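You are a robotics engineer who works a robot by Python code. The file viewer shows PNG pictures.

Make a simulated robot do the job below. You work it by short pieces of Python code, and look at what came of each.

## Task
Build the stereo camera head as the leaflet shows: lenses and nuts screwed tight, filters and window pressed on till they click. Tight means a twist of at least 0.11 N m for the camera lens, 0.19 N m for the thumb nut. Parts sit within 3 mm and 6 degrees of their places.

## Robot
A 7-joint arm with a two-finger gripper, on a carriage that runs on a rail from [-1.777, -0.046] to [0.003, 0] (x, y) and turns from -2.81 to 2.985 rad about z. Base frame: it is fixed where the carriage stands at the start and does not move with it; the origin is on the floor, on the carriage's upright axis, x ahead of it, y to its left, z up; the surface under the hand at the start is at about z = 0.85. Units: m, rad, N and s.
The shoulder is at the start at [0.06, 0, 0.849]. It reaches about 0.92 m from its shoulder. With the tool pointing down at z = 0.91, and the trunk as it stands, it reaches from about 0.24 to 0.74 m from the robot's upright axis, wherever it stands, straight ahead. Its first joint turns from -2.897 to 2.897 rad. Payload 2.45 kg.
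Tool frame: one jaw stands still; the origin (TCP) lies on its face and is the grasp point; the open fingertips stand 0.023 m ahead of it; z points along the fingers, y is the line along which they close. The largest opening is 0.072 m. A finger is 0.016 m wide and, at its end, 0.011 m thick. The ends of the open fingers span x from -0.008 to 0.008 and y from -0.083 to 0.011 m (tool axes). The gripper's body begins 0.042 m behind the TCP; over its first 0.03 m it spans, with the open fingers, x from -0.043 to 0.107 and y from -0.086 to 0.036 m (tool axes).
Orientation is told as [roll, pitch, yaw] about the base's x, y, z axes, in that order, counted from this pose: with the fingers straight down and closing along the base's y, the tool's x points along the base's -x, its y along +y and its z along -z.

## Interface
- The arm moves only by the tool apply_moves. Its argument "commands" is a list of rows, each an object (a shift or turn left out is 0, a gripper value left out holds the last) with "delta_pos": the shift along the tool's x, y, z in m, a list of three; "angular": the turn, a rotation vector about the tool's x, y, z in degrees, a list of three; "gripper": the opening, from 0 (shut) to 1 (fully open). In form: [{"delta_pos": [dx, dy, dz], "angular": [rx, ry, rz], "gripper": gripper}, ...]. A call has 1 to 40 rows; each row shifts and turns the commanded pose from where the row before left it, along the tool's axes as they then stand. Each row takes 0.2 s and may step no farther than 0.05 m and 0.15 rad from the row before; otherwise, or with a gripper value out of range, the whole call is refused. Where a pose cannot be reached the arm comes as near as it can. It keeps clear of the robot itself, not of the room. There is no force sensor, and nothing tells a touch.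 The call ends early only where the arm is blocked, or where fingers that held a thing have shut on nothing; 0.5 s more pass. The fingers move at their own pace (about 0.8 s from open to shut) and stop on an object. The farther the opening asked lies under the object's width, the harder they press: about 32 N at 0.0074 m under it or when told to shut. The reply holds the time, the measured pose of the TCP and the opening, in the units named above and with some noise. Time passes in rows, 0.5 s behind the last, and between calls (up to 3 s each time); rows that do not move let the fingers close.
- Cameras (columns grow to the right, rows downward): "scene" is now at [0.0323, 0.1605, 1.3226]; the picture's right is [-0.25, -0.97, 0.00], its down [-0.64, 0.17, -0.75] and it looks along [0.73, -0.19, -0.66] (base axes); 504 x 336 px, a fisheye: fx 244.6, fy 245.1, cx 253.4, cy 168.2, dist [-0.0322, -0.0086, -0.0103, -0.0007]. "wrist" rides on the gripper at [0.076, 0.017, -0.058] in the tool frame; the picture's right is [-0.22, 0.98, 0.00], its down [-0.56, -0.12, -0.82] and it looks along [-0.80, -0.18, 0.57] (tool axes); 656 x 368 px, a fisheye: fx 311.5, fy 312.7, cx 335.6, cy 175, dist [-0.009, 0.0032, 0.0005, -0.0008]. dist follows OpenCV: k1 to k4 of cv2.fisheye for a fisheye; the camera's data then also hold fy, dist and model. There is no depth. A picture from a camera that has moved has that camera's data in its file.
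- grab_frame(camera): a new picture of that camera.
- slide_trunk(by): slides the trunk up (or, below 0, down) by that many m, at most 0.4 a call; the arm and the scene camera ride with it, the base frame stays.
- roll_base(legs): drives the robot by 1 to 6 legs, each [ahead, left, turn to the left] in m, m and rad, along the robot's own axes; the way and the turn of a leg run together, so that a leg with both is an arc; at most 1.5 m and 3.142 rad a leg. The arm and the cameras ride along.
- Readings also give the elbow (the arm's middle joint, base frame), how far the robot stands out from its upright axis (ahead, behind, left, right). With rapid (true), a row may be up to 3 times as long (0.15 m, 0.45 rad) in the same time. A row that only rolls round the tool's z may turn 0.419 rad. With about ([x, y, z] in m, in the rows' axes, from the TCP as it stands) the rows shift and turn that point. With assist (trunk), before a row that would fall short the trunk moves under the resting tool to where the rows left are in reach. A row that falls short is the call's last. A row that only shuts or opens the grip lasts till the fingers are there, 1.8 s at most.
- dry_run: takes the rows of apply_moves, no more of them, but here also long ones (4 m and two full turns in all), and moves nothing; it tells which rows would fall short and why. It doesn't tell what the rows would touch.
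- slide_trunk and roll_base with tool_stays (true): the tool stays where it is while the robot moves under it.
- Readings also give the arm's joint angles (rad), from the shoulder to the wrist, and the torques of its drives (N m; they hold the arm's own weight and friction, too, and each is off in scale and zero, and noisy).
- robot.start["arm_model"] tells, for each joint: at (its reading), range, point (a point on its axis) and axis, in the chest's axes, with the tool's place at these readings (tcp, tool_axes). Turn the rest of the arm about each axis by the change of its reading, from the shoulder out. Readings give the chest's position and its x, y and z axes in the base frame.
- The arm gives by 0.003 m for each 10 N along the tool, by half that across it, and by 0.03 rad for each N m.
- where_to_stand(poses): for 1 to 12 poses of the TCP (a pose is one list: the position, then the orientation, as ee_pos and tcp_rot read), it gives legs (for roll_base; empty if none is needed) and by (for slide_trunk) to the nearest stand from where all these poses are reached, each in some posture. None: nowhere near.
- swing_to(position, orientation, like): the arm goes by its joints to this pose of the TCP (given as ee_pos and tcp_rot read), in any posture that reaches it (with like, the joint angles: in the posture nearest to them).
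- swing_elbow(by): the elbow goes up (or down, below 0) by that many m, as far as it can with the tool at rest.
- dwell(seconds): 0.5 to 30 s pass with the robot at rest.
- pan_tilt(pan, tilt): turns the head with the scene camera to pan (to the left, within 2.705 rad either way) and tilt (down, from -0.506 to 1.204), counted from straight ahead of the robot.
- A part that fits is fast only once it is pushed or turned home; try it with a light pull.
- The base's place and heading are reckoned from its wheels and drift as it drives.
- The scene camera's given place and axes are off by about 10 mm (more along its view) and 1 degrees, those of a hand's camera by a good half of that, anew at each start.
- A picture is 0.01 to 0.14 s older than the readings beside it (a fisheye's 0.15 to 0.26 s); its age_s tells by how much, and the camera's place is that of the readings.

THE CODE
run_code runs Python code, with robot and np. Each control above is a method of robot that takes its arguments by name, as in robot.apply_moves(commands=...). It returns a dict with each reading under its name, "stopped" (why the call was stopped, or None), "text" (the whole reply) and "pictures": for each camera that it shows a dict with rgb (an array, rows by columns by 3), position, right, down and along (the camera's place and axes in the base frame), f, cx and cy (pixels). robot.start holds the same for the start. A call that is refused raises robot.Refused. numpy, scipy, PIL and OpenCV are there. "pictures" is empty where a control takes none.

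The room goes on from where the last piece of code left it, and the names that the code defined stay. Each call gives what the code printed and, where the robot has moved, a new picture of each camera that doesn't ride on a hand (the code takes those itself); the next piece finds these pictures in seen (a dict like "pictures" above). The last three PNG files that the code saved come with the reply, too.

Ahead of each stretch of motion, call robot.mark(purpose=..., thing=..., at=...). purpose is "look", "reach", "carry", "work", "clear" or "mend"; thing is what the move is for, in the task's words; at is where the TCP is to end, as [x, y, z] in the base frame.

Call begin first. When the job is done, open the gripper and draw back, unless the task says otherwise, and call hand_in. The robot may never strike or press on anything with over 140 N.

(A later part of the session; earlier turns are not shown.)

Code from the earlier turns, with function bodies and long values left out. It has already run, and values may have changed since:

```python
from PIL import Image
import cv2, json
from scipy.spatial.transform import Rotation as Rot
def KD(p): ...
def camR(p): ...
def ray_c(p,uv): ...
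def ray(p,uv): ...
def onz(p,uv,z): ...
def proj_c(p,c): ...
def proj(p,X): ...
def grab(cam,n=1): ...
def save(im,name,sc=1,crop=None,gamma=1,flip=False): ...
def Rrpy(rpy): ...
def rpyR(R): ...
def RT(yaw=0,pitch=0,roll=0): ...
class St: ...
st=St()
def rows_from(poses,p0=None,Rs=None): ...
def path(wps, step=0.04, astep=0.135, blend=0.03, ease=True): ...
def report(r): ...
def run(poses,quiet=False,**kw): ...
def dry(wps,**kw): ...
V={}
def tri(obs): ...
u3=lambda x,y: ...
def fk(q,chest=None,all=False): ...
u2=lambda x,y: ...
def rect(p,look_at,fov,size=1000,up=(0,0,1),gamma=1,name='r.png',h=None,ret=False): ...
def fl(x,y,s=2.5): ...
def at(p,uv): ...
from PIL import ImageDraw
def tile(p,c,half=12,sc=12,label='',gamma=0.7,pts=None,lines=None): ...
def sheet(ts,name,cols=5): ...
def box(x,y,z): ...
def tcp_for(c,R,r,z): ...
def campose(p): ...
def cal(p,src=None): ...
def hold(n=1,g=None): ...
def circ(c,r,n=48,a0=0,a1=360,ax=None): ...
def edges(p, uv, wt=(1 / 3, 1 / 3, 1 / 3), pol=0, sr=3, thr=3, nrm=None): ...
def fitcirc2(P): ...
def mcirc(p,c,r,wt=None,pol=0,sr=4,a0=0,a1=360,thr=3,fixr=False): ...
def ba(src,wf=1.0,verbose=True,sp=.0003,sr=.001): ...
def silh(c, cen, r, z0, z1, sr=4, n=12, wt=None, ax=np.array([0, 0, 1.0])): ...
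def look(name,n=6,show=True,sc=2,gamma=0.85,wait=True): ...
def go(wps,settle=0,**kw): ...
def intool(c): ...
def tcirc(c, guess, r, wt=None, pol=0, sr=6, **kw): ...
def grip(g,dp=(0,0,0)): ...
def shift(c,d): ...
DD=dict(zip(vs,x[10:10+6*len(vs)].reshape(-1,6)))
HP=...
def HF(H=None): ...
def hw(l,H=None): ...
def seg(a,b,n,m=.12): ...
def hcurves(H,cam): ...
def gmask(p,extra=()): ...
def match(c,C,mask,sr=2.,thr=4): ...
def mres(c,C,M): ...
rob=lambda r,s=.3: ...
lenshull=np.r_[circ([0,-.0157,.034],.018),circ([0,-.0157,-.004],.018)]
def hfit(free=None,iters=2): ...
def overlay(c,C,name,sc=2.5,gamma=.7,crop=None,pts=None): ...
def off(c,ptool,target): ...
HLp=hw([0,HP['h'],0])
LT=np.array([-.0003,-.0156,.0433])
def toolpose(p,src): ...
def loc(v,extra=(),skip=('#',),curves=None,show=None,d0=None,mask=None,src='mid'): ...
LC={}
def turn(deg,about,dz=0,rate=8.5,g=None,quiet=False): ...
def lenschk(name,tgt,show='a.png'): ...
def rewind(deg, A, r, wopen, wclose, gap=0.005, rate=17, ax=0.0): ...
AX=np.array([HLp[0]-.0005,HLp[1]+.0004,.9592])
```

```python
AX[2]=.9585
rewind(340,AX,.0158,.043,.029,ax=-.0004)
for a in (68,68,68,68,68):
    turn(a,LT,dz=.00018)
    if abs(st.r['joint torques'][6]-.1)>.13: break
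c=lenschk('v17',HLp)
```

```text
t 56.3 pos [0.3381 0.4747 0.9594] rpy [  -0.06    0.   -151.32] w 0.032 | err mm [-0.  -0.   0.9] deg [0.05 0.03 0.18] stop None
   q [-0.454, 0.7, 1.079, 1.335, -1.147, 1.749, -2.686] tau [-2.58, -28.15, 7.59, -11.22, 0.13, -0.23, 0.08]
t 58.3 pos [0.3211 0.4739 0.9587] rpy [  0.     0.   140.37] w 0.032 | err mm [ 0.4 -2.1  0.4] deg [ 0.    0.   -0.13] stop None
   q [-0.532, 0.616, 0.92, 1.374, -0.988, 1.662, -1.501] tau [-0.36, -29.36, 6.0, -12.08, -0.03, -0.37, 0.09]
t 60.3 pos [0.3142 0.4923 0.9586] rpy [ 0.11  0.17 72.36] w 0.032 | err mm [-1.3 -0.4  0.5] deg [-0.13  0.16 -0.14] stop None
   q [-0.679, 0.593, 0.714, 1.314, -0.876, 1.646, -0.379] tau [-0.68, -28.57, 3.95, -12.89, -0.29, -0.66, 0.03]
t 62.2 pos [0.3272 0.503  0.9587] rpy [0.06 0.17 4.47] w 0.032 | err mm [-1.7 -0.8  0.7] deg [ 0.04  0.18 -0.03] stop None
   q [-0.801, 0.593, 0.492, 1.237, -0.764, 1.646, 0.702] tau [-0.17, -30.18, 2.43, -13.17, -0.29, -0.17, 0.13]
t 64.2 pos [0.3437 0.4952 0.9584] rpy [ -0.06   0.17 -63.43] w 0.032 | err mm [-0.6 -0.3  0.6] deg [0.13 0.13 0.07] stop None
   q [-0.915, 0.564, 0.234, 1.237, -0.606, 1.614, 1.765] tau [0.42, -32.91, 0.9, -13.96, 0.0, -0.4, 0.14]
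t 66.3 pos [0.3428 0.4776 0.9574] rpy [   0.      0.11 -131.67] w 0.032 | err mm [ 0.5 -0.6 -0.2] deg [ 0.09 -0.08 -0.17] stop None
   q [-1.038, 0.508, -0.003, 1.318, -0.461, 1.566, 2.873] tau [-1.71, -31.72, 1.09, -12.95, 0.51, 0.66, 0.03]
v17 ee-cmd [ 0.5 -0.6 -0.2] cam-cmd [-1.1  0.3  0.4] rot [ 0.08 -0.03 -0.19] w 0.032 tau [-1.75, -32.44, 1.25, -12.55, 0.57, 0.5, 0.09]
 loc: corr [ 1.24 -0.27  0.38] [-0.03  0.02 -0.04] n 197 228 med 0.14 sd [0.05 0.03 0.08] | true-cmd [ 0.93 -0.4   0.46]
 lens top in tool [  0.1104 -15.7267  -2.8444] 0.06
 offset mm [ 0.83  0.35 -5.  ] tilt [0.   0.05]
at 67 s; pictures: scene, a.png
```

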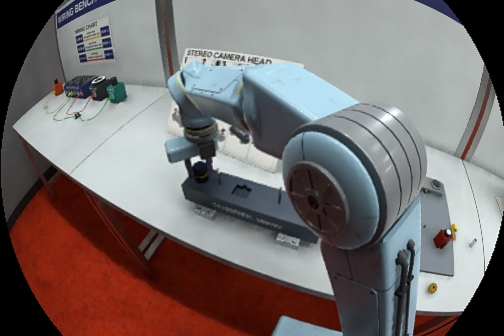

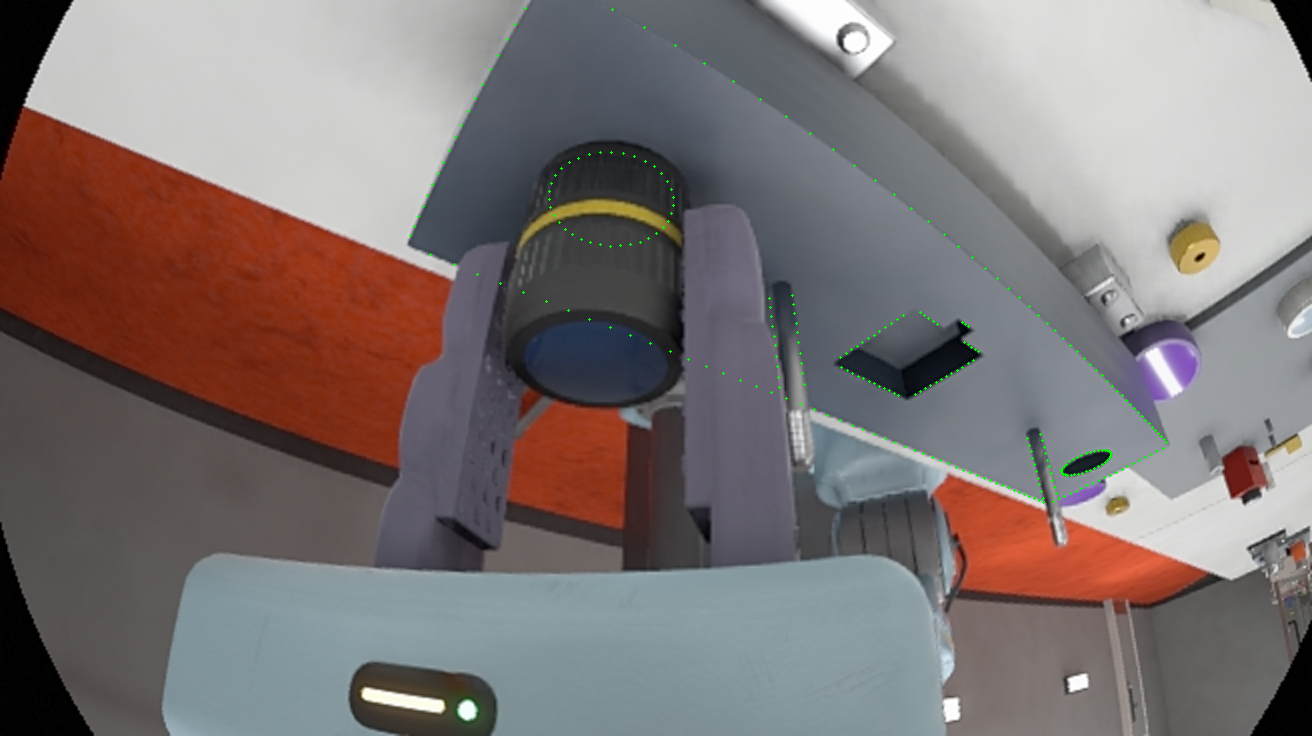

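```python
AX[2]=.9577; AX[1]+=.0001
rewind(340,AX,.0158,.043,.029,ax=-.0004)
for a in (85,85,85,85):
    turn(a,LT,dz=.0002)
    if abs(st.r['joint torques'][6]-.1)>.13: break
c=lenschk('v18',HLp)
```

```text
t 72.2 pos [0.3388 0.474  0.9602] rpy [   0.06    0.06 -151.66] w 0.032 | err mm [ 0.7 -0.8  2.5] deg [-0.02 -0.08 -0.16] stop None
   q [-0.45, 0.702, 1.091, 1.34, -1.155, 1.751, -2.674] tau [-1.66, -27.83, 7.51, -10.99, 0.14, -0.24, 0.1]
t 74.7 pos [0.3163 0.4792 0.9593] rpy [  0.11   0.11 123.87] w 0.032 | err mm [-1.3 -0.3  1.8] deg [-0.16  0.03  0.37] stop None
   q [-0.564, 0.611, 0.881, 1.363, -0.965, 1.658, -1.22] tau [-0.99, -27.35, 4.83, -12.75, -0.37, -0.57, 0.19]
t 77.2 pos [0.3197 0.5001 0.9591] rpy [ 0.11 -0.06 38.5 ] w 0.032 | err mm [-0.8 -0.3  1.8] deg [0.13 0.03 0.  ] stop None
   q [-0.747, 0.59, 0.599, 1.272, -0.817, 1.642, 0.162] tau [1.43, -30.19, 2.79, -11.24, -0.13, 0.12, 0.3]
v18 ee-cmd [-0.8 -0.3  1.8] cam-cmd [0.4 0.  2.9] rot [ 0.07  0.03 -0.01] w 0.032 tau [0.82, -30.05, 2.72, -11.55, -0.28, 0.06, 0.22]
 loc: corr [ 0.01 -0.02 -0.44] [0.02 0.02 0.  ] n 97 101 med 0.13 sd [0.07 0.04 0.06] | true-cmd [-0.2  -0.17  1.9 ]
 lens top in tool [  2.4645 -14.5885  -4.5186] 0.34
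 offset mm [-3.35 -0.66 -2.23] tilt [-0.04  0.09]
at 78 s; pictures: scene, a.png
```

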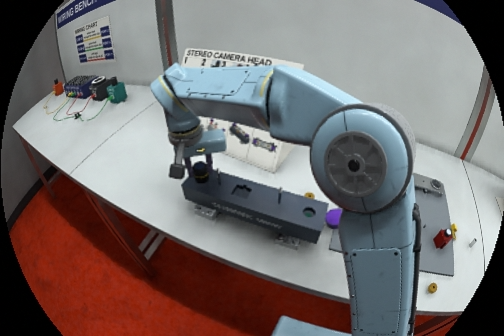

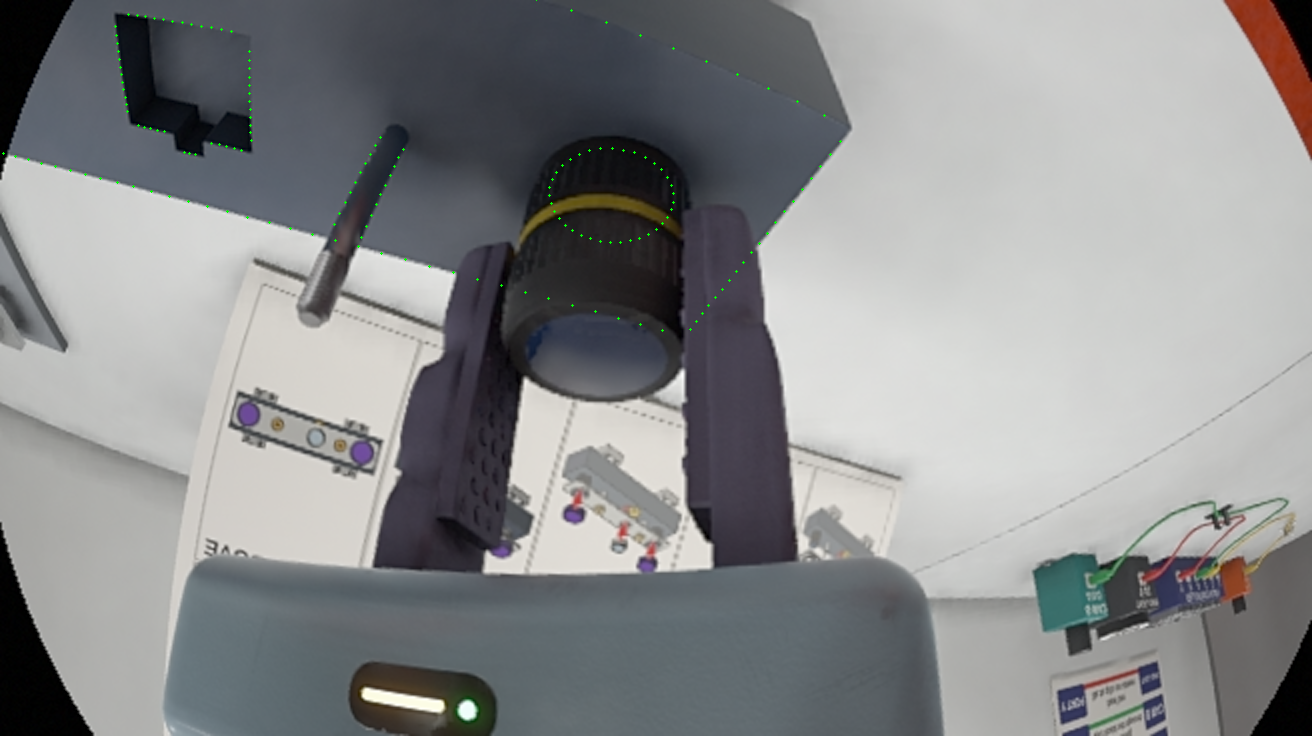

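```python
def tq(n=3):
    t=[st.r['joint torques'][6]]
    for i in range(n): st.r=robot.dwell(seconds=.5); t.append(st.r['joint torques'][6])
    print(' tau7',t,round(float(np.mean(t)),3)); return np.mean(t)
print('idle',np.mean([l[0]['joint torques'][6] for l in st.log[:-2]]),np.std([l[0]['joint torques'][6] for l in st.log[:-2]]))
grip(0.0); turn(6,LT,rate=2); tq(2)
c=look('v19',show=False)
sheet([tile(V['v18'],(300,135),60,6,gamma=.45),tile(V['v19'],(300,135),60,6,gamma=.45)],'a.png')
```

```text
idle 0.09999999999999999 0.04835764198615911
t 78.2 pos [0.3198 0.5    0.9591] rpy [ 0.11 -0.06 38.5 ] w 0.0317 | err mm [-0.7 -0.4  1.8] deg [0.13 0.03 0.  ] stop None
   q [-0.747, 0.59, 0.599, 1.272, -0.817, 1.644, 0.162] tau [-0.07, -30.1, 3.46, -11.05, -0.12, 0.01, 0.12]
t 79.2 pos [0.3219 0.5012 0.9588] rpy [-0.06 -0.06 33.  ] w 0.0317 | err mm [ 0.1 -0.2  1.5] deg [-0.02 -0.08  0.5 ] stop None
   q [-0.759, 0.59, 0.576, 1.265, -0.808, 1.644, 0.248] tau [-0.25, -29.06, 2.81, -12.24, 0.0, 0.33, 0.48]
 tau7 [0.48, 0.37, 0.43] 0.427
v19 ee-cmd [ 0.1 -0.2  1.5] cam-cmd [-0.8  0.1  2.3] rot [ 0.02 -0.09  0.5 ] w 0.0317 tau [0.09, -29.79, 3.4, -11.57, 0.12, 0.34, 0.45]
at 81 s; pictures: scene, a.png
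```

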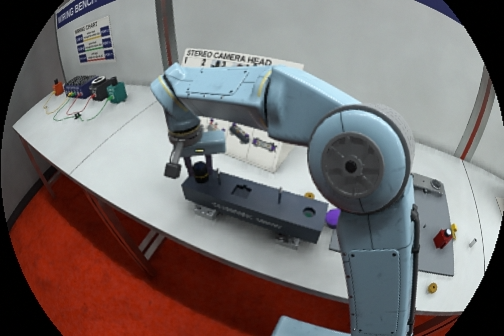

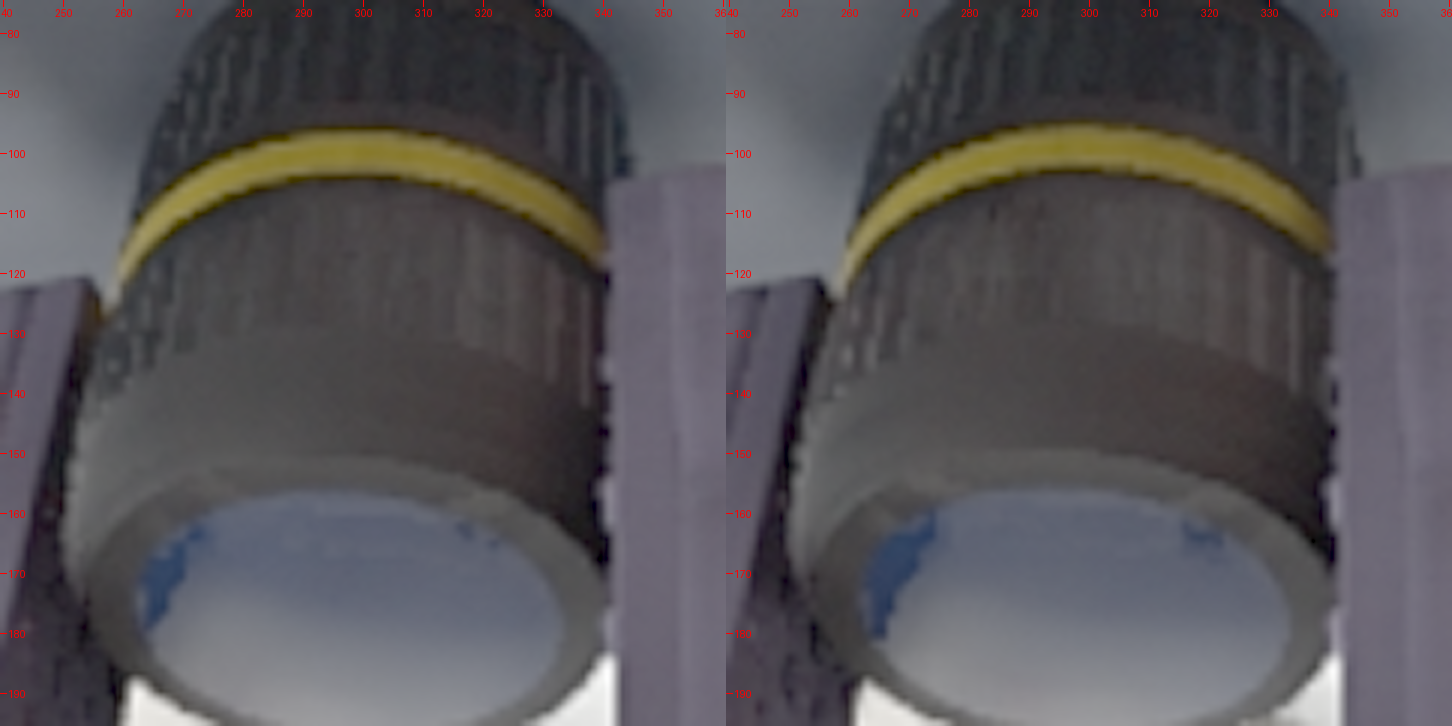

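```python
def release(w,gap=.003,dz=0):
    return [(st.p+st.R[:,1]*gap*.5+[0,0,dz],st.R.copy(),w/.072),(st.p+st.R[:,1]*gap+[0,0,dz],st.R.copy(),None)]
def chain(ps,wps,**kw):
    sv=(st.p,st.R,st.g); st.p,st.R=ps[-1][0],ps[-1][1]
    for q in ps:
        if q[2] is not None: st.g=q[2]
    try: out=ps+path(wps,**kw)
    finally: st.p,st.R,st.g=sv
    return out
def dryp(ps): print(len(ps),robot.dry_run(commands=rows_from(ps[:40]))['text'])
LB=np.array([.5093,.006]); Rg=RT(90)
ps=release(.044,.004,.0015); p1=ps[-1][0]
ps=chain(ps,[(p1+[0,0,.07],None),((.47,.08,1.02),RT(82)),(tcp_for(LB,Rg,.020,.95),Rg)],step=.047,blend=.03)
dryp(ps)
robot.mark(purpose='clear',thing='camera lens',at=list(p1+[0,0,.07])); run(ps[:2])
robot.mark(purpose='reach',thing='camera lens',at=list(tcp_for(LB,Rg,.016,.90))); run(ps[2:])
c=look('v20'); cc,rr,E,e=mcirc(c,[*LB,.9033],.0119,(-1,0,1),-1,sr=8); print(cc,rr,e,(cc-c['e'])@c['T'])
```

```text
17 every row is in reach
t 81.6 pos [0.3193 0.5038 0.9599] rpy [ 0.   -0.06 32.43] w 0.0436 | err mm [-0.4 -0.9  1.1] deg [ 0.03 -0.05 -0.07] stop None
   q [-0.77, 0.593, 0.572, 1.253, -0.812, 1.653, 0.257] tau [-0.15, -30.13, 3.41, -11.49, -0.04, 0.14, 0.1]
t 85.1 pos [0.4889 0.007  0.9516] rpy [-0.11  0.06 90.07] w 0.0436 | err mm [-0.4  1.   1.6] deg [-0.06 -0.11  0.07] stop None
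   q [0.342, 0.222, 0.429, 1.813, -0.476, 1.328, -1.822] tau [0.06, -19.69, 0.79, -11.73, -0.09, 0.03, 0.14]
v20 ee-cmd [-0.3  1.   2. ] cam-cmd [0.9 2.6 1.5] rot [-0.14 -0.22  0.01] w 0.0436 tau [-0.18, -19.93, 1.05, -11.71, 0.0, 0.0, 0.13]
[0.5102 0.0064 0.9033] 0.012022434275355603 0.058260156266413954 [ 0.0013 -0.0204  0.0485]
at 86 s; pictures: scene, v20.png
```

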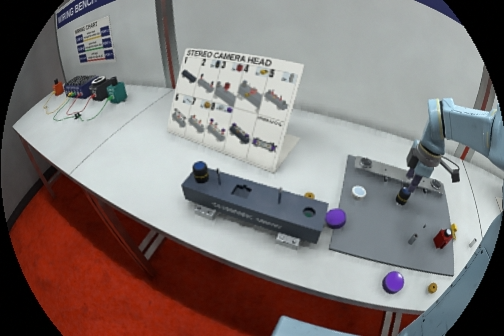

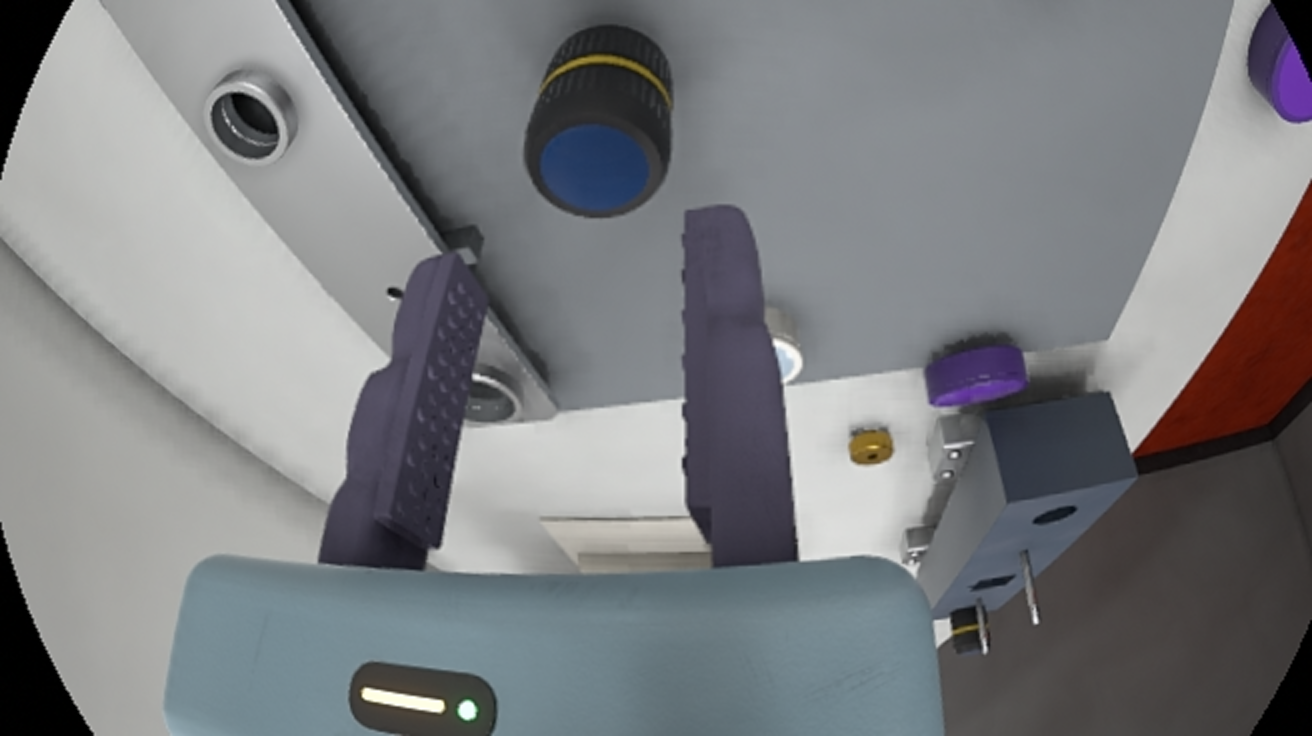

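```python
t=tcirc(c,[.001,-.0204,.048],.0119,(-1,0,1),-1)[0]; print(t)
go([(st.p+st.R@(t-[0,-.0185,-.003]),None)],step=.025)
c=look('v21',show=False); t,E,e=tcirc(c,[0,-.0185,-.003],.0119,(-1,0,1),-1); print(t,e)
overlay(c,[],'a.png',4,crop=(190,30,420,230),pts=E)
assert abs(t[0])<.002 and abs(t[1]+.0185)<.002 and e<.15
grip(0.0,(t[0],t[1]+.0163,0))
HRp=hw([0,-HP['h'],0]); R1=RT(178)
wps=[(st.p+[0,0,.05],None),(tcp_for(HRp,R1,.0157,1.0)+[.02,-.03,0],RT(168)),(tcp_for(HRp,R1,.0157,.975),R1)]
dry(wps,astep=.145,step=.047)
```

```text
[ 0.0021 -0.02    0.0474]
t 86.8 pos [0.4905 0.0048 0.902 ] rpy [-0.23  0.17 89.95] w 0.0436 | err mm [-0.3  0.9  2.4] deg [-0.17 -0.23 -0.05] stop None
   q [0.333, 0.276, 0.419, 1.906, -0.452, 1.155, -1.74] tau [0.12, -19.63, 1.38, -11.73, 0.0, -0.12, 0.06]
v21 ee-cmd [-0.4  1.3  2.4] cam-cmd [-1.5  2.5  1.4] rot [-0.18 -0.25 -0.  ] w 0.0436 tau [-0.34, -21.3, 1.55, -11.3, -0.05, -0.02, 0.08]
[ 0.0002 -0.0187 -0.0023] 0.0511540084721521
t 88.1 pos [0.4928 0.0058 0.9019] rpy [-0.23  0.17 89.95] w 0.0316 | err mm [-0.4  2.   2.3] deg [-0.17 -0.23 -0.05] stop None
   q [0.33, 0.279, 0.417, 1.899, -0.454, 1.157, -1.738] tau [-0.21, -21.12, 1.23, -10.54, 0.05, -0.03, 0.13]
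14 every row is in reach
at 88 s; pictures: scene, a.png
```

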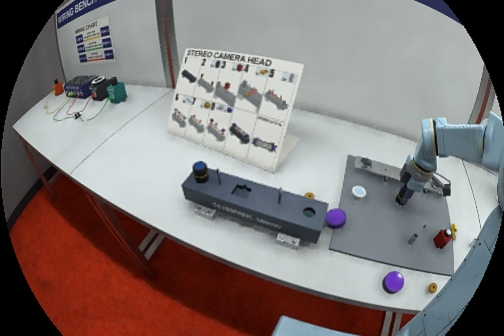

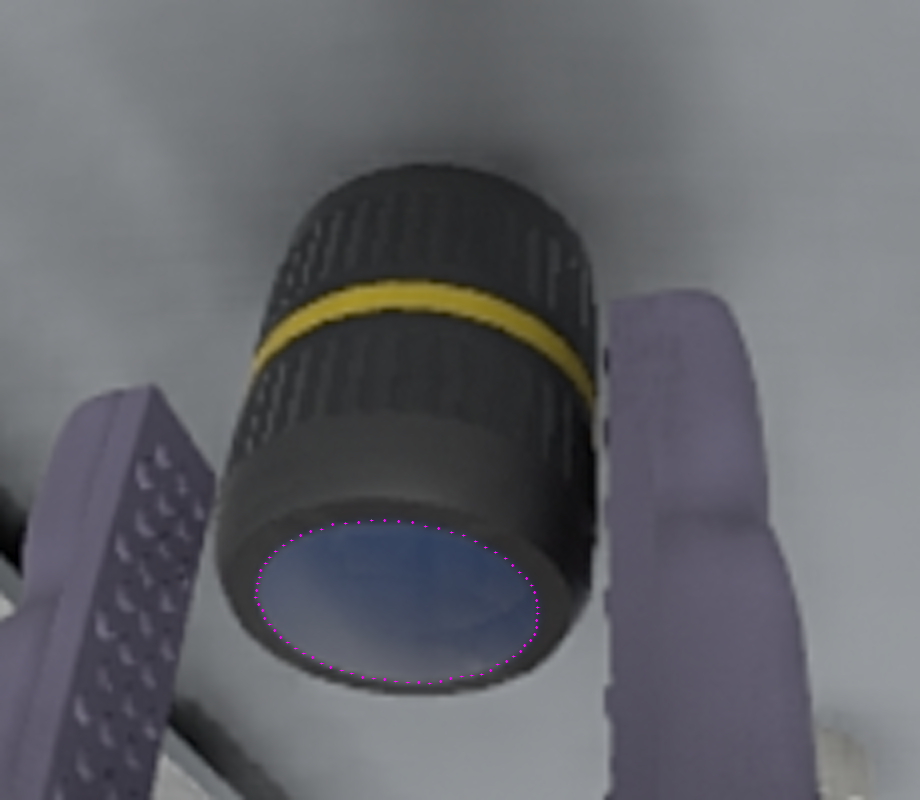

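```python
robot.mark(purpose='carry',thing='camera lens',at=list(tcp_for(HRp,R1,.0157,.96)))
wps[-1]=(tcp_for(HRp,R1,.0157,.970),R1)
go(wps,astep=.145,step=.047); st.lt=np.array([0,-.0157,-.0023])
def lenschk(name,tgt,show='a.png'):
    look(name,show=False); c=loc(name,[lenshull],show=show); t=min([tcirc(c,st.lt,.0119,None,0,2),tcirc(c,st.lt,.0119,(-1,0,1),-1,4,thr=1)],key=lambda t:t[2])
    if t[2]<.15: st.lt=t[0]
    print(' lens top in tool',t[0]*1e3,round(t[2],2)); st.d=off(c,st.lt+[0,0,.0463],tgt); return c
c=lenschk('v22',HRp)
```

```text
t 91.3 pos [0.3354 0.2232 0.9718] rpy [ -0.06  -0.17 178.25] w 0.0316 | err mm [-0.5  1.3  1.8] deg [0.06 0.17 0.25] stop None
   q [0.079, 0.019, 0.771, 1.988, -0.393, 1.347, -2.793] tau [0.24, -10.97, -0.17, -11.82, 0.14, -0.05, 0.09]
v22 ee-cmd [-0.3  1.   1.6] cam-cmd [-1.7  2.6  3. ] rot [0.14 0.22 0.08] w 0.0316 tau [-0.33, -9.48, 0.46, -11.87, 0.04, 0.04, 0.11]
 loc: corr [ 0.52 -1.05 -0.14] [-0.02 -0.04  0.  ] n 183 240 med 0.19 sd [0.06 0.04 0.1 ] | true-cmd [-0.5   0.74  2.16]
 lens top in tool [ -0.1437 -15.4972  -2.2357] 0.05
 offset mm [-0.81  0.63  8.51] tilt [-0.18  0.12]
at 92 s; pictures: scene, a.png
```

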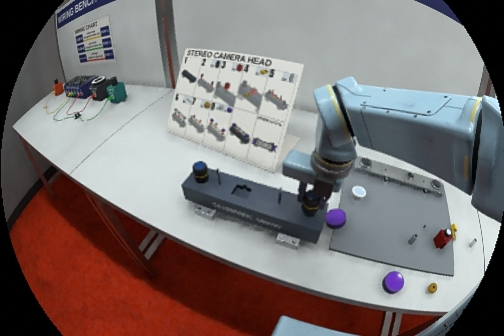

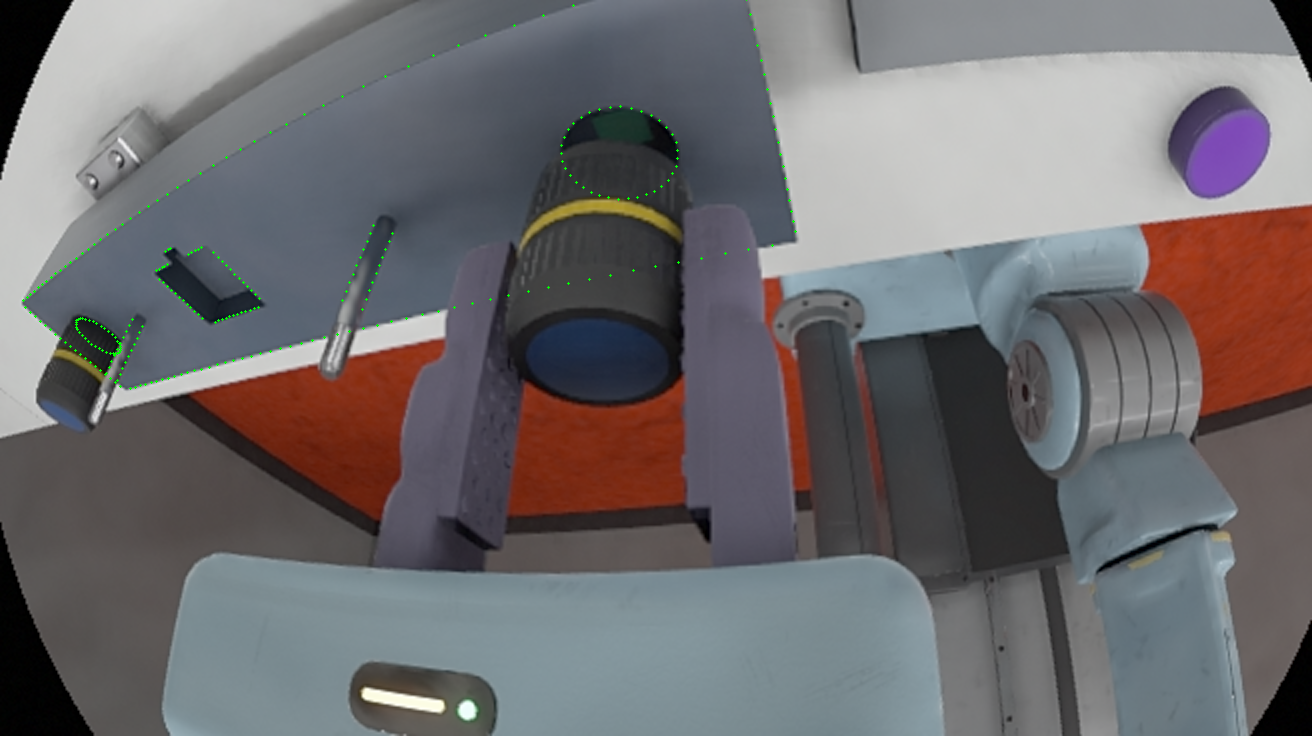

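```python
d=st.d-[.0004,0,0]
go([(st.p-d+[0,0,.002],None),(st.p-d+[0,0,-.0047],None)],step=.005,blend=.001); c=lenschk('v23',HRp,None)
```

```text
t 93.0 pos [0.337  0.2221 0.9613] rpy [ -0.11  -0.29 178.13] w 0.0316 | err mm [-0.1  0.8  4.5] deg [0.12 0.28 0.13] stop None
   q [0.077, 0.035, 0.77, 2.011, -0.387, 1.307, -2.772] tau [0.64, -6.17, -0.66, -8.07, -0.43, -0.18, 0.08]
v23 ee-cmd [-0.1  0.8  4.5] cam-cmd [-1.1  0.7  4.9] rot [0.15 0.27 0.13] w 0.0316 tau [0.79, -6.87, -0.88, -8.13, -0.52, -0.05, 0.1]
 loc: corr [ 0.5  -0.25 -0.25] [ 0.02 -0.02  0.04] n 168 215 med 0.17 sd [0.06 0.04 0.11] | true-cmd [-0.09  0.52  4.46]
 lens top in tool [ -0.3196 -15.6718  -1.7707] 0.07
 offset mm [ 0.56  0.   -2.86] tilt [-0.25  0.17]
at 94 s; pictures: scene
```

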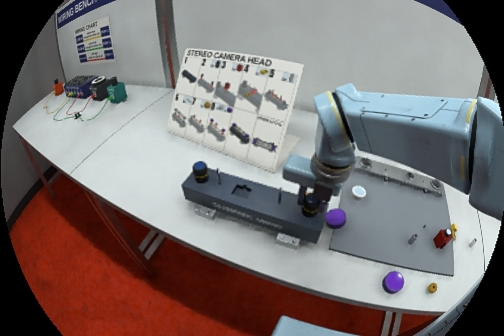

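```python
robot.mark(purpose='work',thing='camera lens',at=list(st.p))
LT=np.array([-.0004,-.0157,.0433])
AX=st.p+st.R@[LT[0],LT[1],0]
turn(340,LT,dz=0,g=.029/.072); c=lenschk('v24',HRp)
```

```text
t 105.3 pos [0.3429 0.2236 0.9596] rpy [  -0.34    0.23 -161.8 ] w 0.0322 | err mm [0.4 1.4 2.8] deg [ 0.4  -0.11  0.2 ] stop None
   q [-1.941, 0.546, -1.751, 2.004, 0.115, 1.536, 2.361] tau [1.97, -12.12, -7.34, -8.46, -0.9, -0.35, 0.15]
v24 ee-cmd [0.4 1.5 2.8] cam-cmd [-0.1  1.7  3.6] rot [ 0.32 -0.16  0.23] w 0.0322 tau [1.76, -12.27, -6.77, -8.42, -0.58, -0.23, 0.14]
 loc: corr [-0.28 -1.19  0.15] [-0.04 -0.01 -0.04] n 114 134 med 0.16 sd [0.06 0.05 0.09] | true-cmd [-0.13  0.39  3.38]
 lens top in tool [  0.1174 -15.849   -2.3205] 0.05
 offset mm [ 1.21  0.27 -3.37] tilt [0.17 0.28]
at 106 s; pictures: scene, a.png
```

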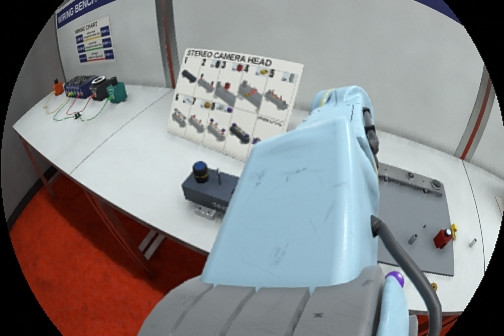

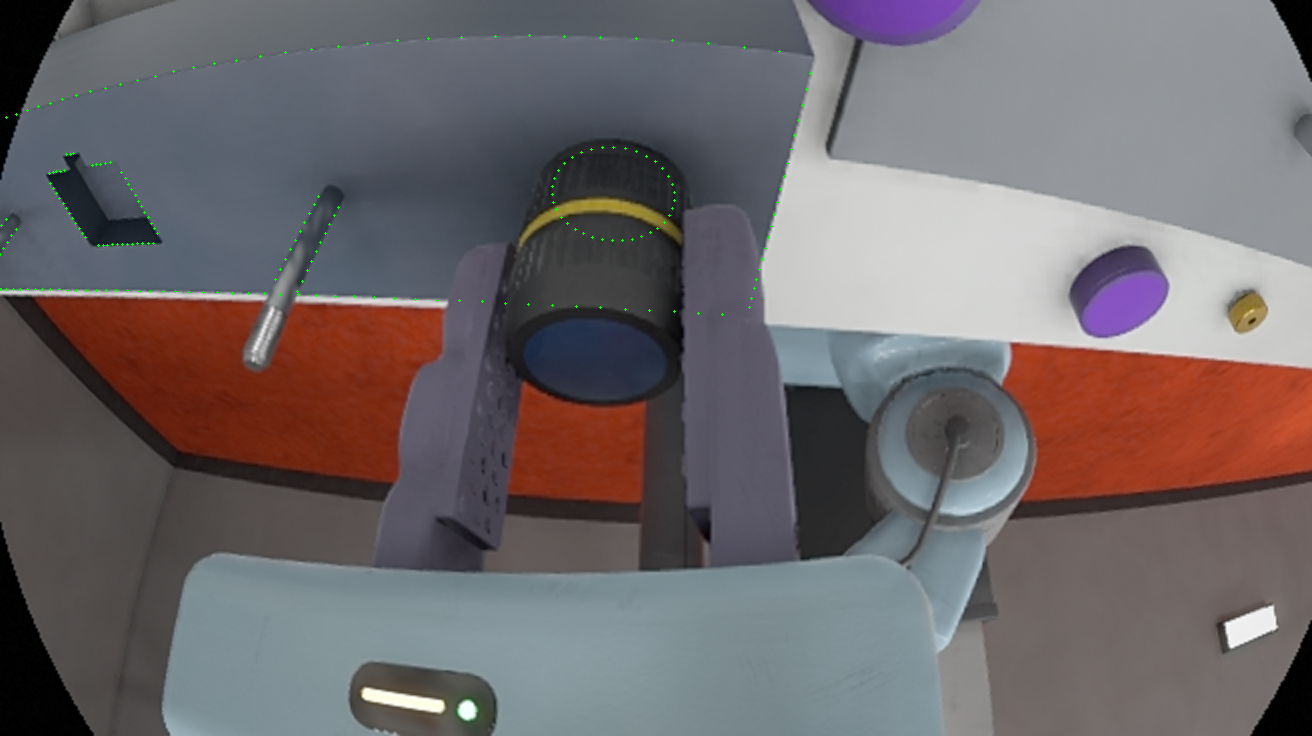

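```python
AX[2]=.9577; AX[0]+=.0002
rewind(335,AX,.0158,.048,.029,gap=.0075,ax=-.0004,rate=14)
turn(272,LT,dz=.0008); c=lenschk('v25',HRp); print(st.r['elbow'])
```

```text
t 112.0 pos [0.3353 0.2223 0.9614] rpy [ -0.23   0.11 173.43] w 0.0323 | err mm [-0.6  1.   3.7] deg [ 0.21 -0.14  0.43] stop None
   q [-1.325, 0.024, -0.661, 2.018, -0.344, 1.297, -2.733] tau [0.35, -11.0, -1.16, -9.89, -0.24, 0.4, 0.1]
t 118.8 pos [0.3534 0.2362 0.96  ] rpy [ -0.23   0.23 -99.01] w 0.0319 | err mm [0.4 1.3 3.1] deg [ 0.26  0.19 -0.01] stop None
   q [-1.538, 0.119, -0.941, 1.957, -0.255, 1.316, 1.909] tau [2.74, -12.35, -3.68, -8.49, -0.84, 0.32, 0.0]
v25 ee-cmd [0.3 1.2 3.1] cam-cmd [-1.   1.9  2.6] rot [ 0.31  0.2  -0.12] w 0.0319 tau [2.4, -11.76, -3.63, -8.37, -1.02, 0.31, 0.05]
 loc: corr [0.19 0.1  0.29] [-0.   -0.   -0.01] n 18 22 med 0.13 sd [0.07 0.09 0.1 ] | true-cmd [-0.19  1.65  3.12]
 lens top in tool [ -0.663  -15.9698  -1.551 ] 0.05
 offset mm [ 0.36  0.99 -4.29] tilt [-0.19  0.3 ]
[0.0955, 0.0705, 1.2479]
at 119 s; pictures: scene, a.png
```

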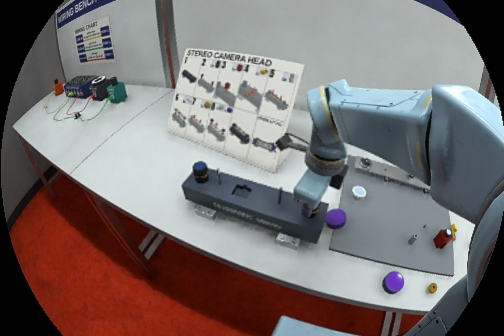

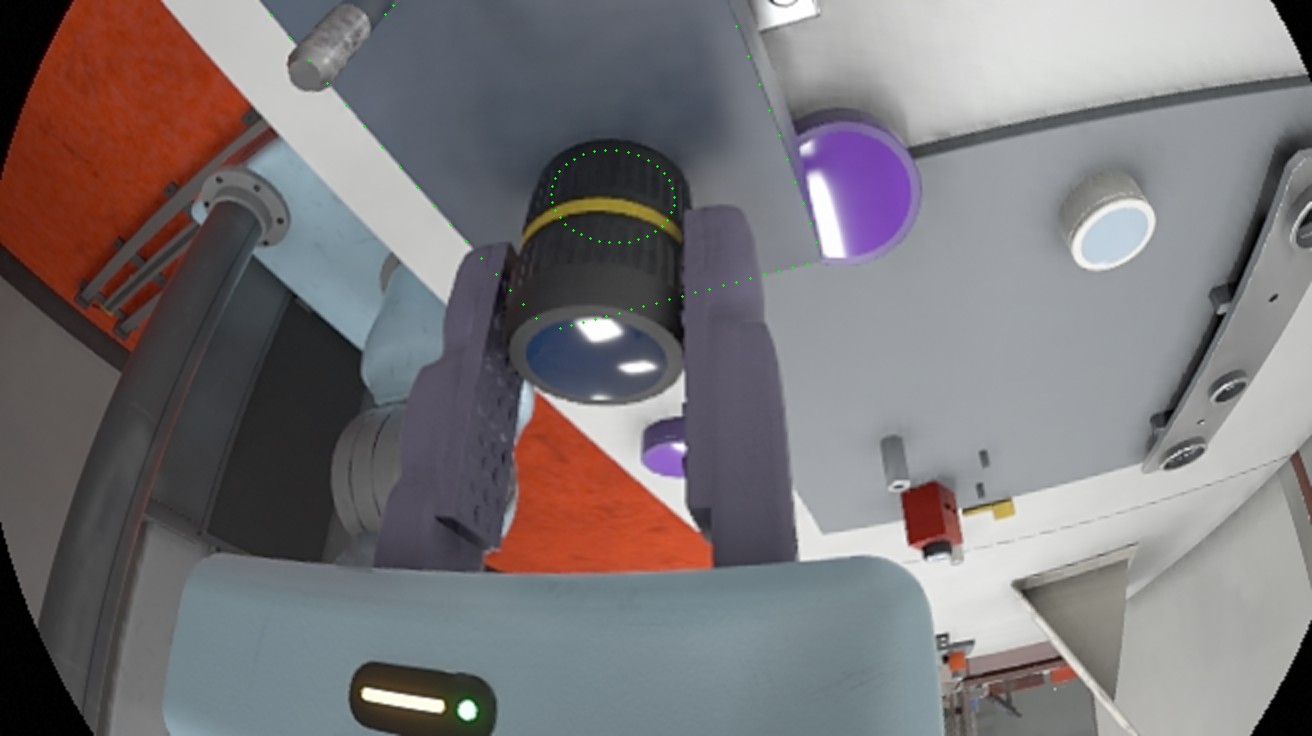

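```python
AX[2]=.9567; AX[1]-=.0002
rewind(272,AX,.0158,.044,.029,ax=-.0004)
turn(272,LT,dz=.0005)
if abs(st.r['joint torques'][6]-.1)<.11:
    AX[2]=.9561
    rewind(272,AX,.0158,.044,.029,ax=-.0004)
    for a in (102,85,85):
        turn(a,LT,dz=.00015)
        if abs(st.r['joint torques'][6]-.1)>.11: break
c=lenschk('v26',HRp)
```

```text
t 124.1 pos [0.3353 0.2212 0.9594] rpy [  0.11   0.   173.26] w 0.0319 | err mm [-0.6  0.1  2.7] deg [-0.11  0.01  0.26] stop None
   q [-1.138, 0.026, -0.469, 2.021, -0.349, 1.295, -2.724] tau [1.68, -12.12, -1.6, -11.66, -0.33, 0.08, 0.09]
t 131.0 pos [0.352  0.2362 0.9585] rpy [  0.11   0.11 -99.29] w 0.0319 | err mm [-1.   1.5  2.3] deg [ 0.09 -0.13 -0.29] stop None
   q [-1.272, 0.089, -0.639, 1.965, -0.302, 1.299, 1.979] tau [1.89, -15.32, -2.26, -10.25, -0.36, 0.56, 0.01]
t 135.7 pos [0.3359 0.221  0.9592] rpy [  0.06   0.   172.98] w 0.0319 | err mm [-0.  -0.1  3.1] deg [-0.06  0.01 -0.02] stop None
   q [-0.958, 0.023, -0.284, 2.021, -0.354, 1.293, -2.71] tau [0.52, -13.17, -0.41, -11.21, -0.14, 0.23, 0.1]
t 138.6 pos [0.3215 0.2417 0.9594] rpy [ 0.06 -0.06 70.99] w 0.0319 | err mm [-1.   0.2  3.5] deg [ 0.07  0.04 -0.01] stop None
   q [-0.962, 0.03, -0.222, 2.016, -0.351, 1.292, -0.864] tau [1.57, -13.8, -1.64, -11.47, -0.72, -0.01, 0.25]
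v26 ee-cmd [-1.   0.2  3.5] cam-cmd [-1.2  3.2  3.7] rot [0.09 0.03 0.02] w 0.0319 tau [1.32, -13.93, -1.6, -11.12, -0.61, -0.02, 0.15]
 loc: corr [-0.08 -1.17 -0.81] [ 0.11  0.04 -0.01] n 111 154 med 0.24 sd [0.07 0.06 0.13] | true-cmd [-1.18  0.56  2.75]
 lens top in tool [ -0.063  -15.6604  -2.1534] 0.06
 offset mm [-0.38 -0.5  -5.1 ] tilt [-0.06  0.2 ]
at 139 s; pictures: scene, a.png
```

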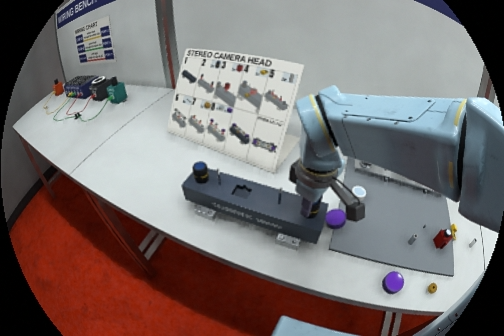

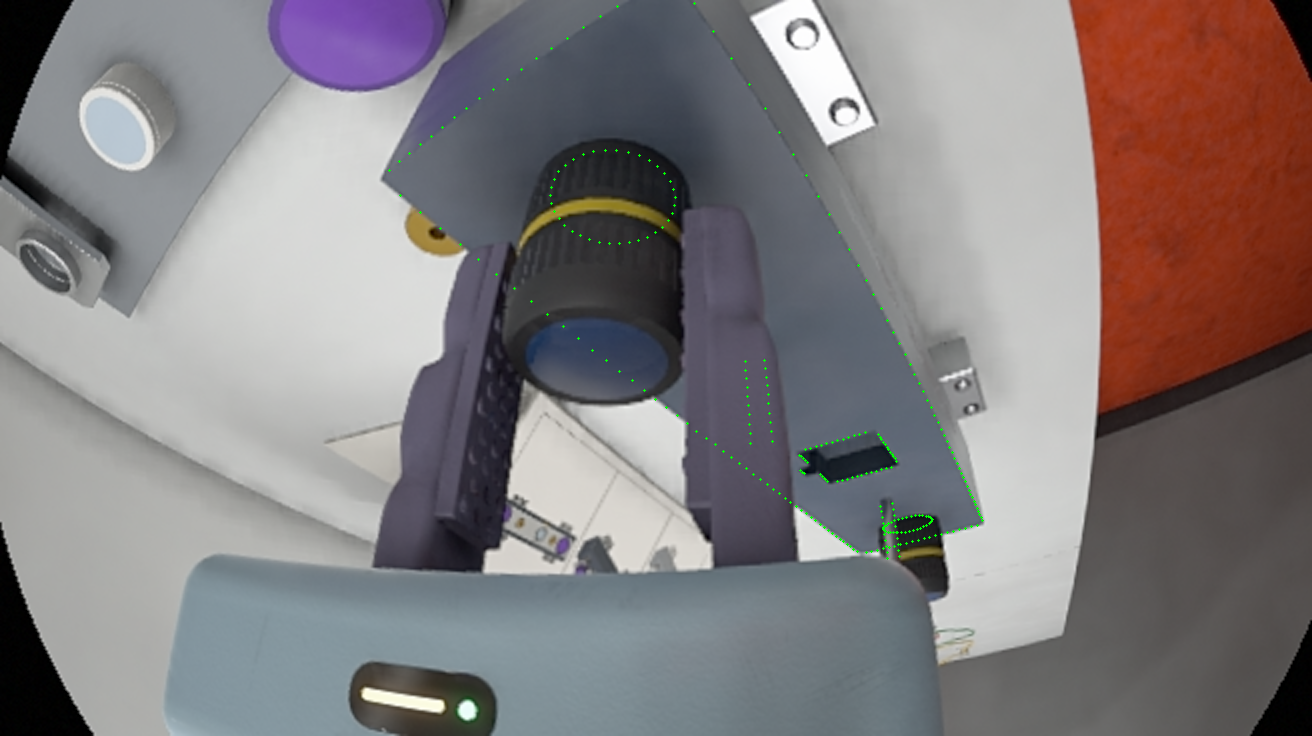

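```python
grip(0.0)
for a in (8,12,12,12,12,12,12,12,12):
    turn(a,LT,rate=4)
    if st.r['joint torques'][6]>.31: break
tq(2)
```

```text
t 139.6 pos [0.3217 0.2417 0.9594] rpy [ 0.06 -0.06 70.93] w 0.0316 | err mm [-0.8  0.2  3.5] deg [ 0.07  0.04 -0.07] stop None
   q [-0.962, 0.03, -0.222, 2.014, -0.351, 1.292, -0.862] tau [1.44, -13.98, -1.1, -11.26, -0.51, -0.01, 0.14]
t 140.3 pos [0.3212 0.2443 0.9585] rpy [ 0.17 -0.06 63.25] w 0.0316 | err mm [-2.1  0.8  2.6] deg [0.13 0.13 0.25] stop None
   q [-0.962, 0.035, -0.22, 2.011, -0.349, 1.292, -0.73] tau [2.61, -14.88, -1.78, -10.1, -0.69, 0.18, 0.14]
t 141.3 pos [0.3242 0.2471 0.9583] rpy [ 0.11 -0.06 51.11] w 0.0316 | err mm [-0.8  0.8  2.4] deg [0.12 0.05 0.11] stop None
   q [-0.962, 0.044, -0.22, 2.0, -0.347, 1.295, -0.517] tau [1.89, -13.7, -2.3, -11.96, -0.66, -0.1, 0.17]
t 142.3 pos [0.3256 0.25   0.9587] rpy [ 0.06  0.   39.08] w 0.0316 | err mm [-1.7  1.3  2.8] deg [0.04 0.04 0.08] stop None
   q [-0.963, 0.049, -0.22, 1.993, -0.347, 1.295, -0.309] tau [1.04, -16.87, -1.62, -11.34, -0.77, 0.17, 0.13]
t 143.3 pos [0.3275 0.2514 0.959 ] rpy [ 0.11 -0.11 26.93] w 0.0316 | err mm [-2.5  0.9  3. ] deg [ 0.15 -0.05 -0.07] stop None
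   q [-0.963, 0.058, -0.223, 1.984, -0.346, 1.295, -0.099] tau [2.61, -15.32, -2.44, -10.16, -0.78, 0.51, 0.15]
t 144.1 pos [0.332  0.2529 0.9594] rpy [ 0.11 -0.06 15.3 ] w 0.0316 | err mm [-1.   1.1  3.5] deg [ 0.13 -0.03  0.3 ] stop None
   q [-0.963, 0.065, -0.227, 1.976, -0.344, 1.297, 0.099] tau [2.26, -15.71, -2.45, -9.0, -0.8, 0.61, 0.14]
t 145.1 pos [0.3341 0.2535 0.959 ] rpy [0.17 0.   3.04] w 0.0316 | err mm [-2.1  1.1  3. ] deg [0.17 0.01 0.04] stop None
   q [-0.965, 0.072, -0.234, 1.967, -0.344, 1.299, 0.307] tau [0.75, -15.25, -1.68, -10.24, -0.34, 0.37, 0.16]
t 146.0 pos [0.3391 0.2541 0.9598] rpy [ 0.06 -0.06 -8.59] w 0.0316 | err mm [-0.4  1.8  3.9] deg [ 0.05 -0.07  0.41] stop None
   q [-0.965, 0.077, -0.243, 1.96, -0.342, 1.3, 0.501] tau [2.48, -15.46, -2.65, -10.14, -0.77, 0.44, 0.21]
t 146.8 pos [0.3413 0.2526 0.9597] rpy [  0.06   0.   -20.68] w 0.0316 | err mm [-1.4  1.1  3.8] deg [ 0.05 -0.02  0.32] stop None
   q [-0.965, 0.082, -0.251, 1.955, -0.34, 1.302, 0.702] tau [1.22, -16.92, -2.44, -11.53, -0.67, 0.49, 0.3]
t 147.7 pos [0.345  0.2516 0.9588] rpy [  0.17  -0.06 -31.91] w 0.0316 | err mm [-0.7  1.5  2.9] deg [ 0.11 -0.14  1.09] stop None
   q [-0.967, 0.086, -0.262, 1.951, -0.339, 1.3, 0.888] tau [3.68, -16.82, -3.5, -11.32, -0.47, 0.6, 0.55]
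 tau7 [0.55, 0.58, 0.61] 0.58
at 149 s; pictures: scene
```

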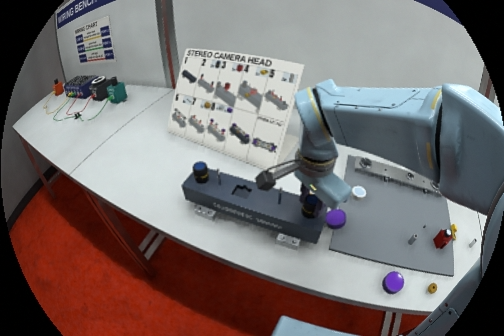

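```python
c1=shift(cal('v1','mid'),DD['v1']); c25=LC['v25']
sheet([tile(c1,(215,90),45,9,gamma=.6),tile(c25,(478,252),45,9,gamma=.6)],'a.png')
def ortho(c,cen,z,half,px=.0002,name=None,gamma=.7,pts=(),grid=.01):
    # top view: up = +x, left = +y
    n=int(2*half/px); xs=cen[0]+half-(np.arange(n)+.5)*px; ys=cen[1]+half-(np.arange(n)+.5)*px
    X,Y=np.meshgrid(xs,ys,indexing='ij'); uv=proj(c,np.c_[X.ravel(),Y.ravel(),np.full(n*n,z)]).reshape(n,n,2).astype(np.float32)
    im=cv2.remap(c['rgb'].astype(np.float32),uv[...,0],uv[...,1],cv2.INTER_CUBIC)
    I=Image.fromarray((255*(np.clip(im,0,255)/255)**gamma).astype(np.uint8)); d=ImageDraw.Draw(I)
    for g in np.arange(np.ceil((cen[0]-half)/grid),np.floor((cen[0]+half)/grid)+1)*grid:
        y=(cen[0]+half-g)/px; d.line([(0,y),(8,y)],fill=(255,0,0)); d.text((10,y-5),'%.3f'%g,fill=(0,0,255))
    for g in np.arange(np.ceil((cen[1]-half)/grid),np.floor((cen[1]+half)/grid)+1)*grid:
        x=(cen[1]+half-g)/px; d.line([(x,0),(x,8)],fill=(255,0,0)); d.text((x-14,10),'%.3f'%g,fill=(0,0,255))
    for P in pts:
        x=(cen[1]+half-P[1])/px;y=(cen[0]+half-P[0])/px; d.ellipse([x-1,y-1,x+1,y+1],fill=(0,255,0))
    if name: I.save(name)
    return I
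sheet([ortho(c1,(.4065,-.127),.9,.05,.00015),ortho(c1,(.465,-.19),.86,.05,.00015)],'b.png')
```

```text
at 149 s; pictures: a.png, b.png
```

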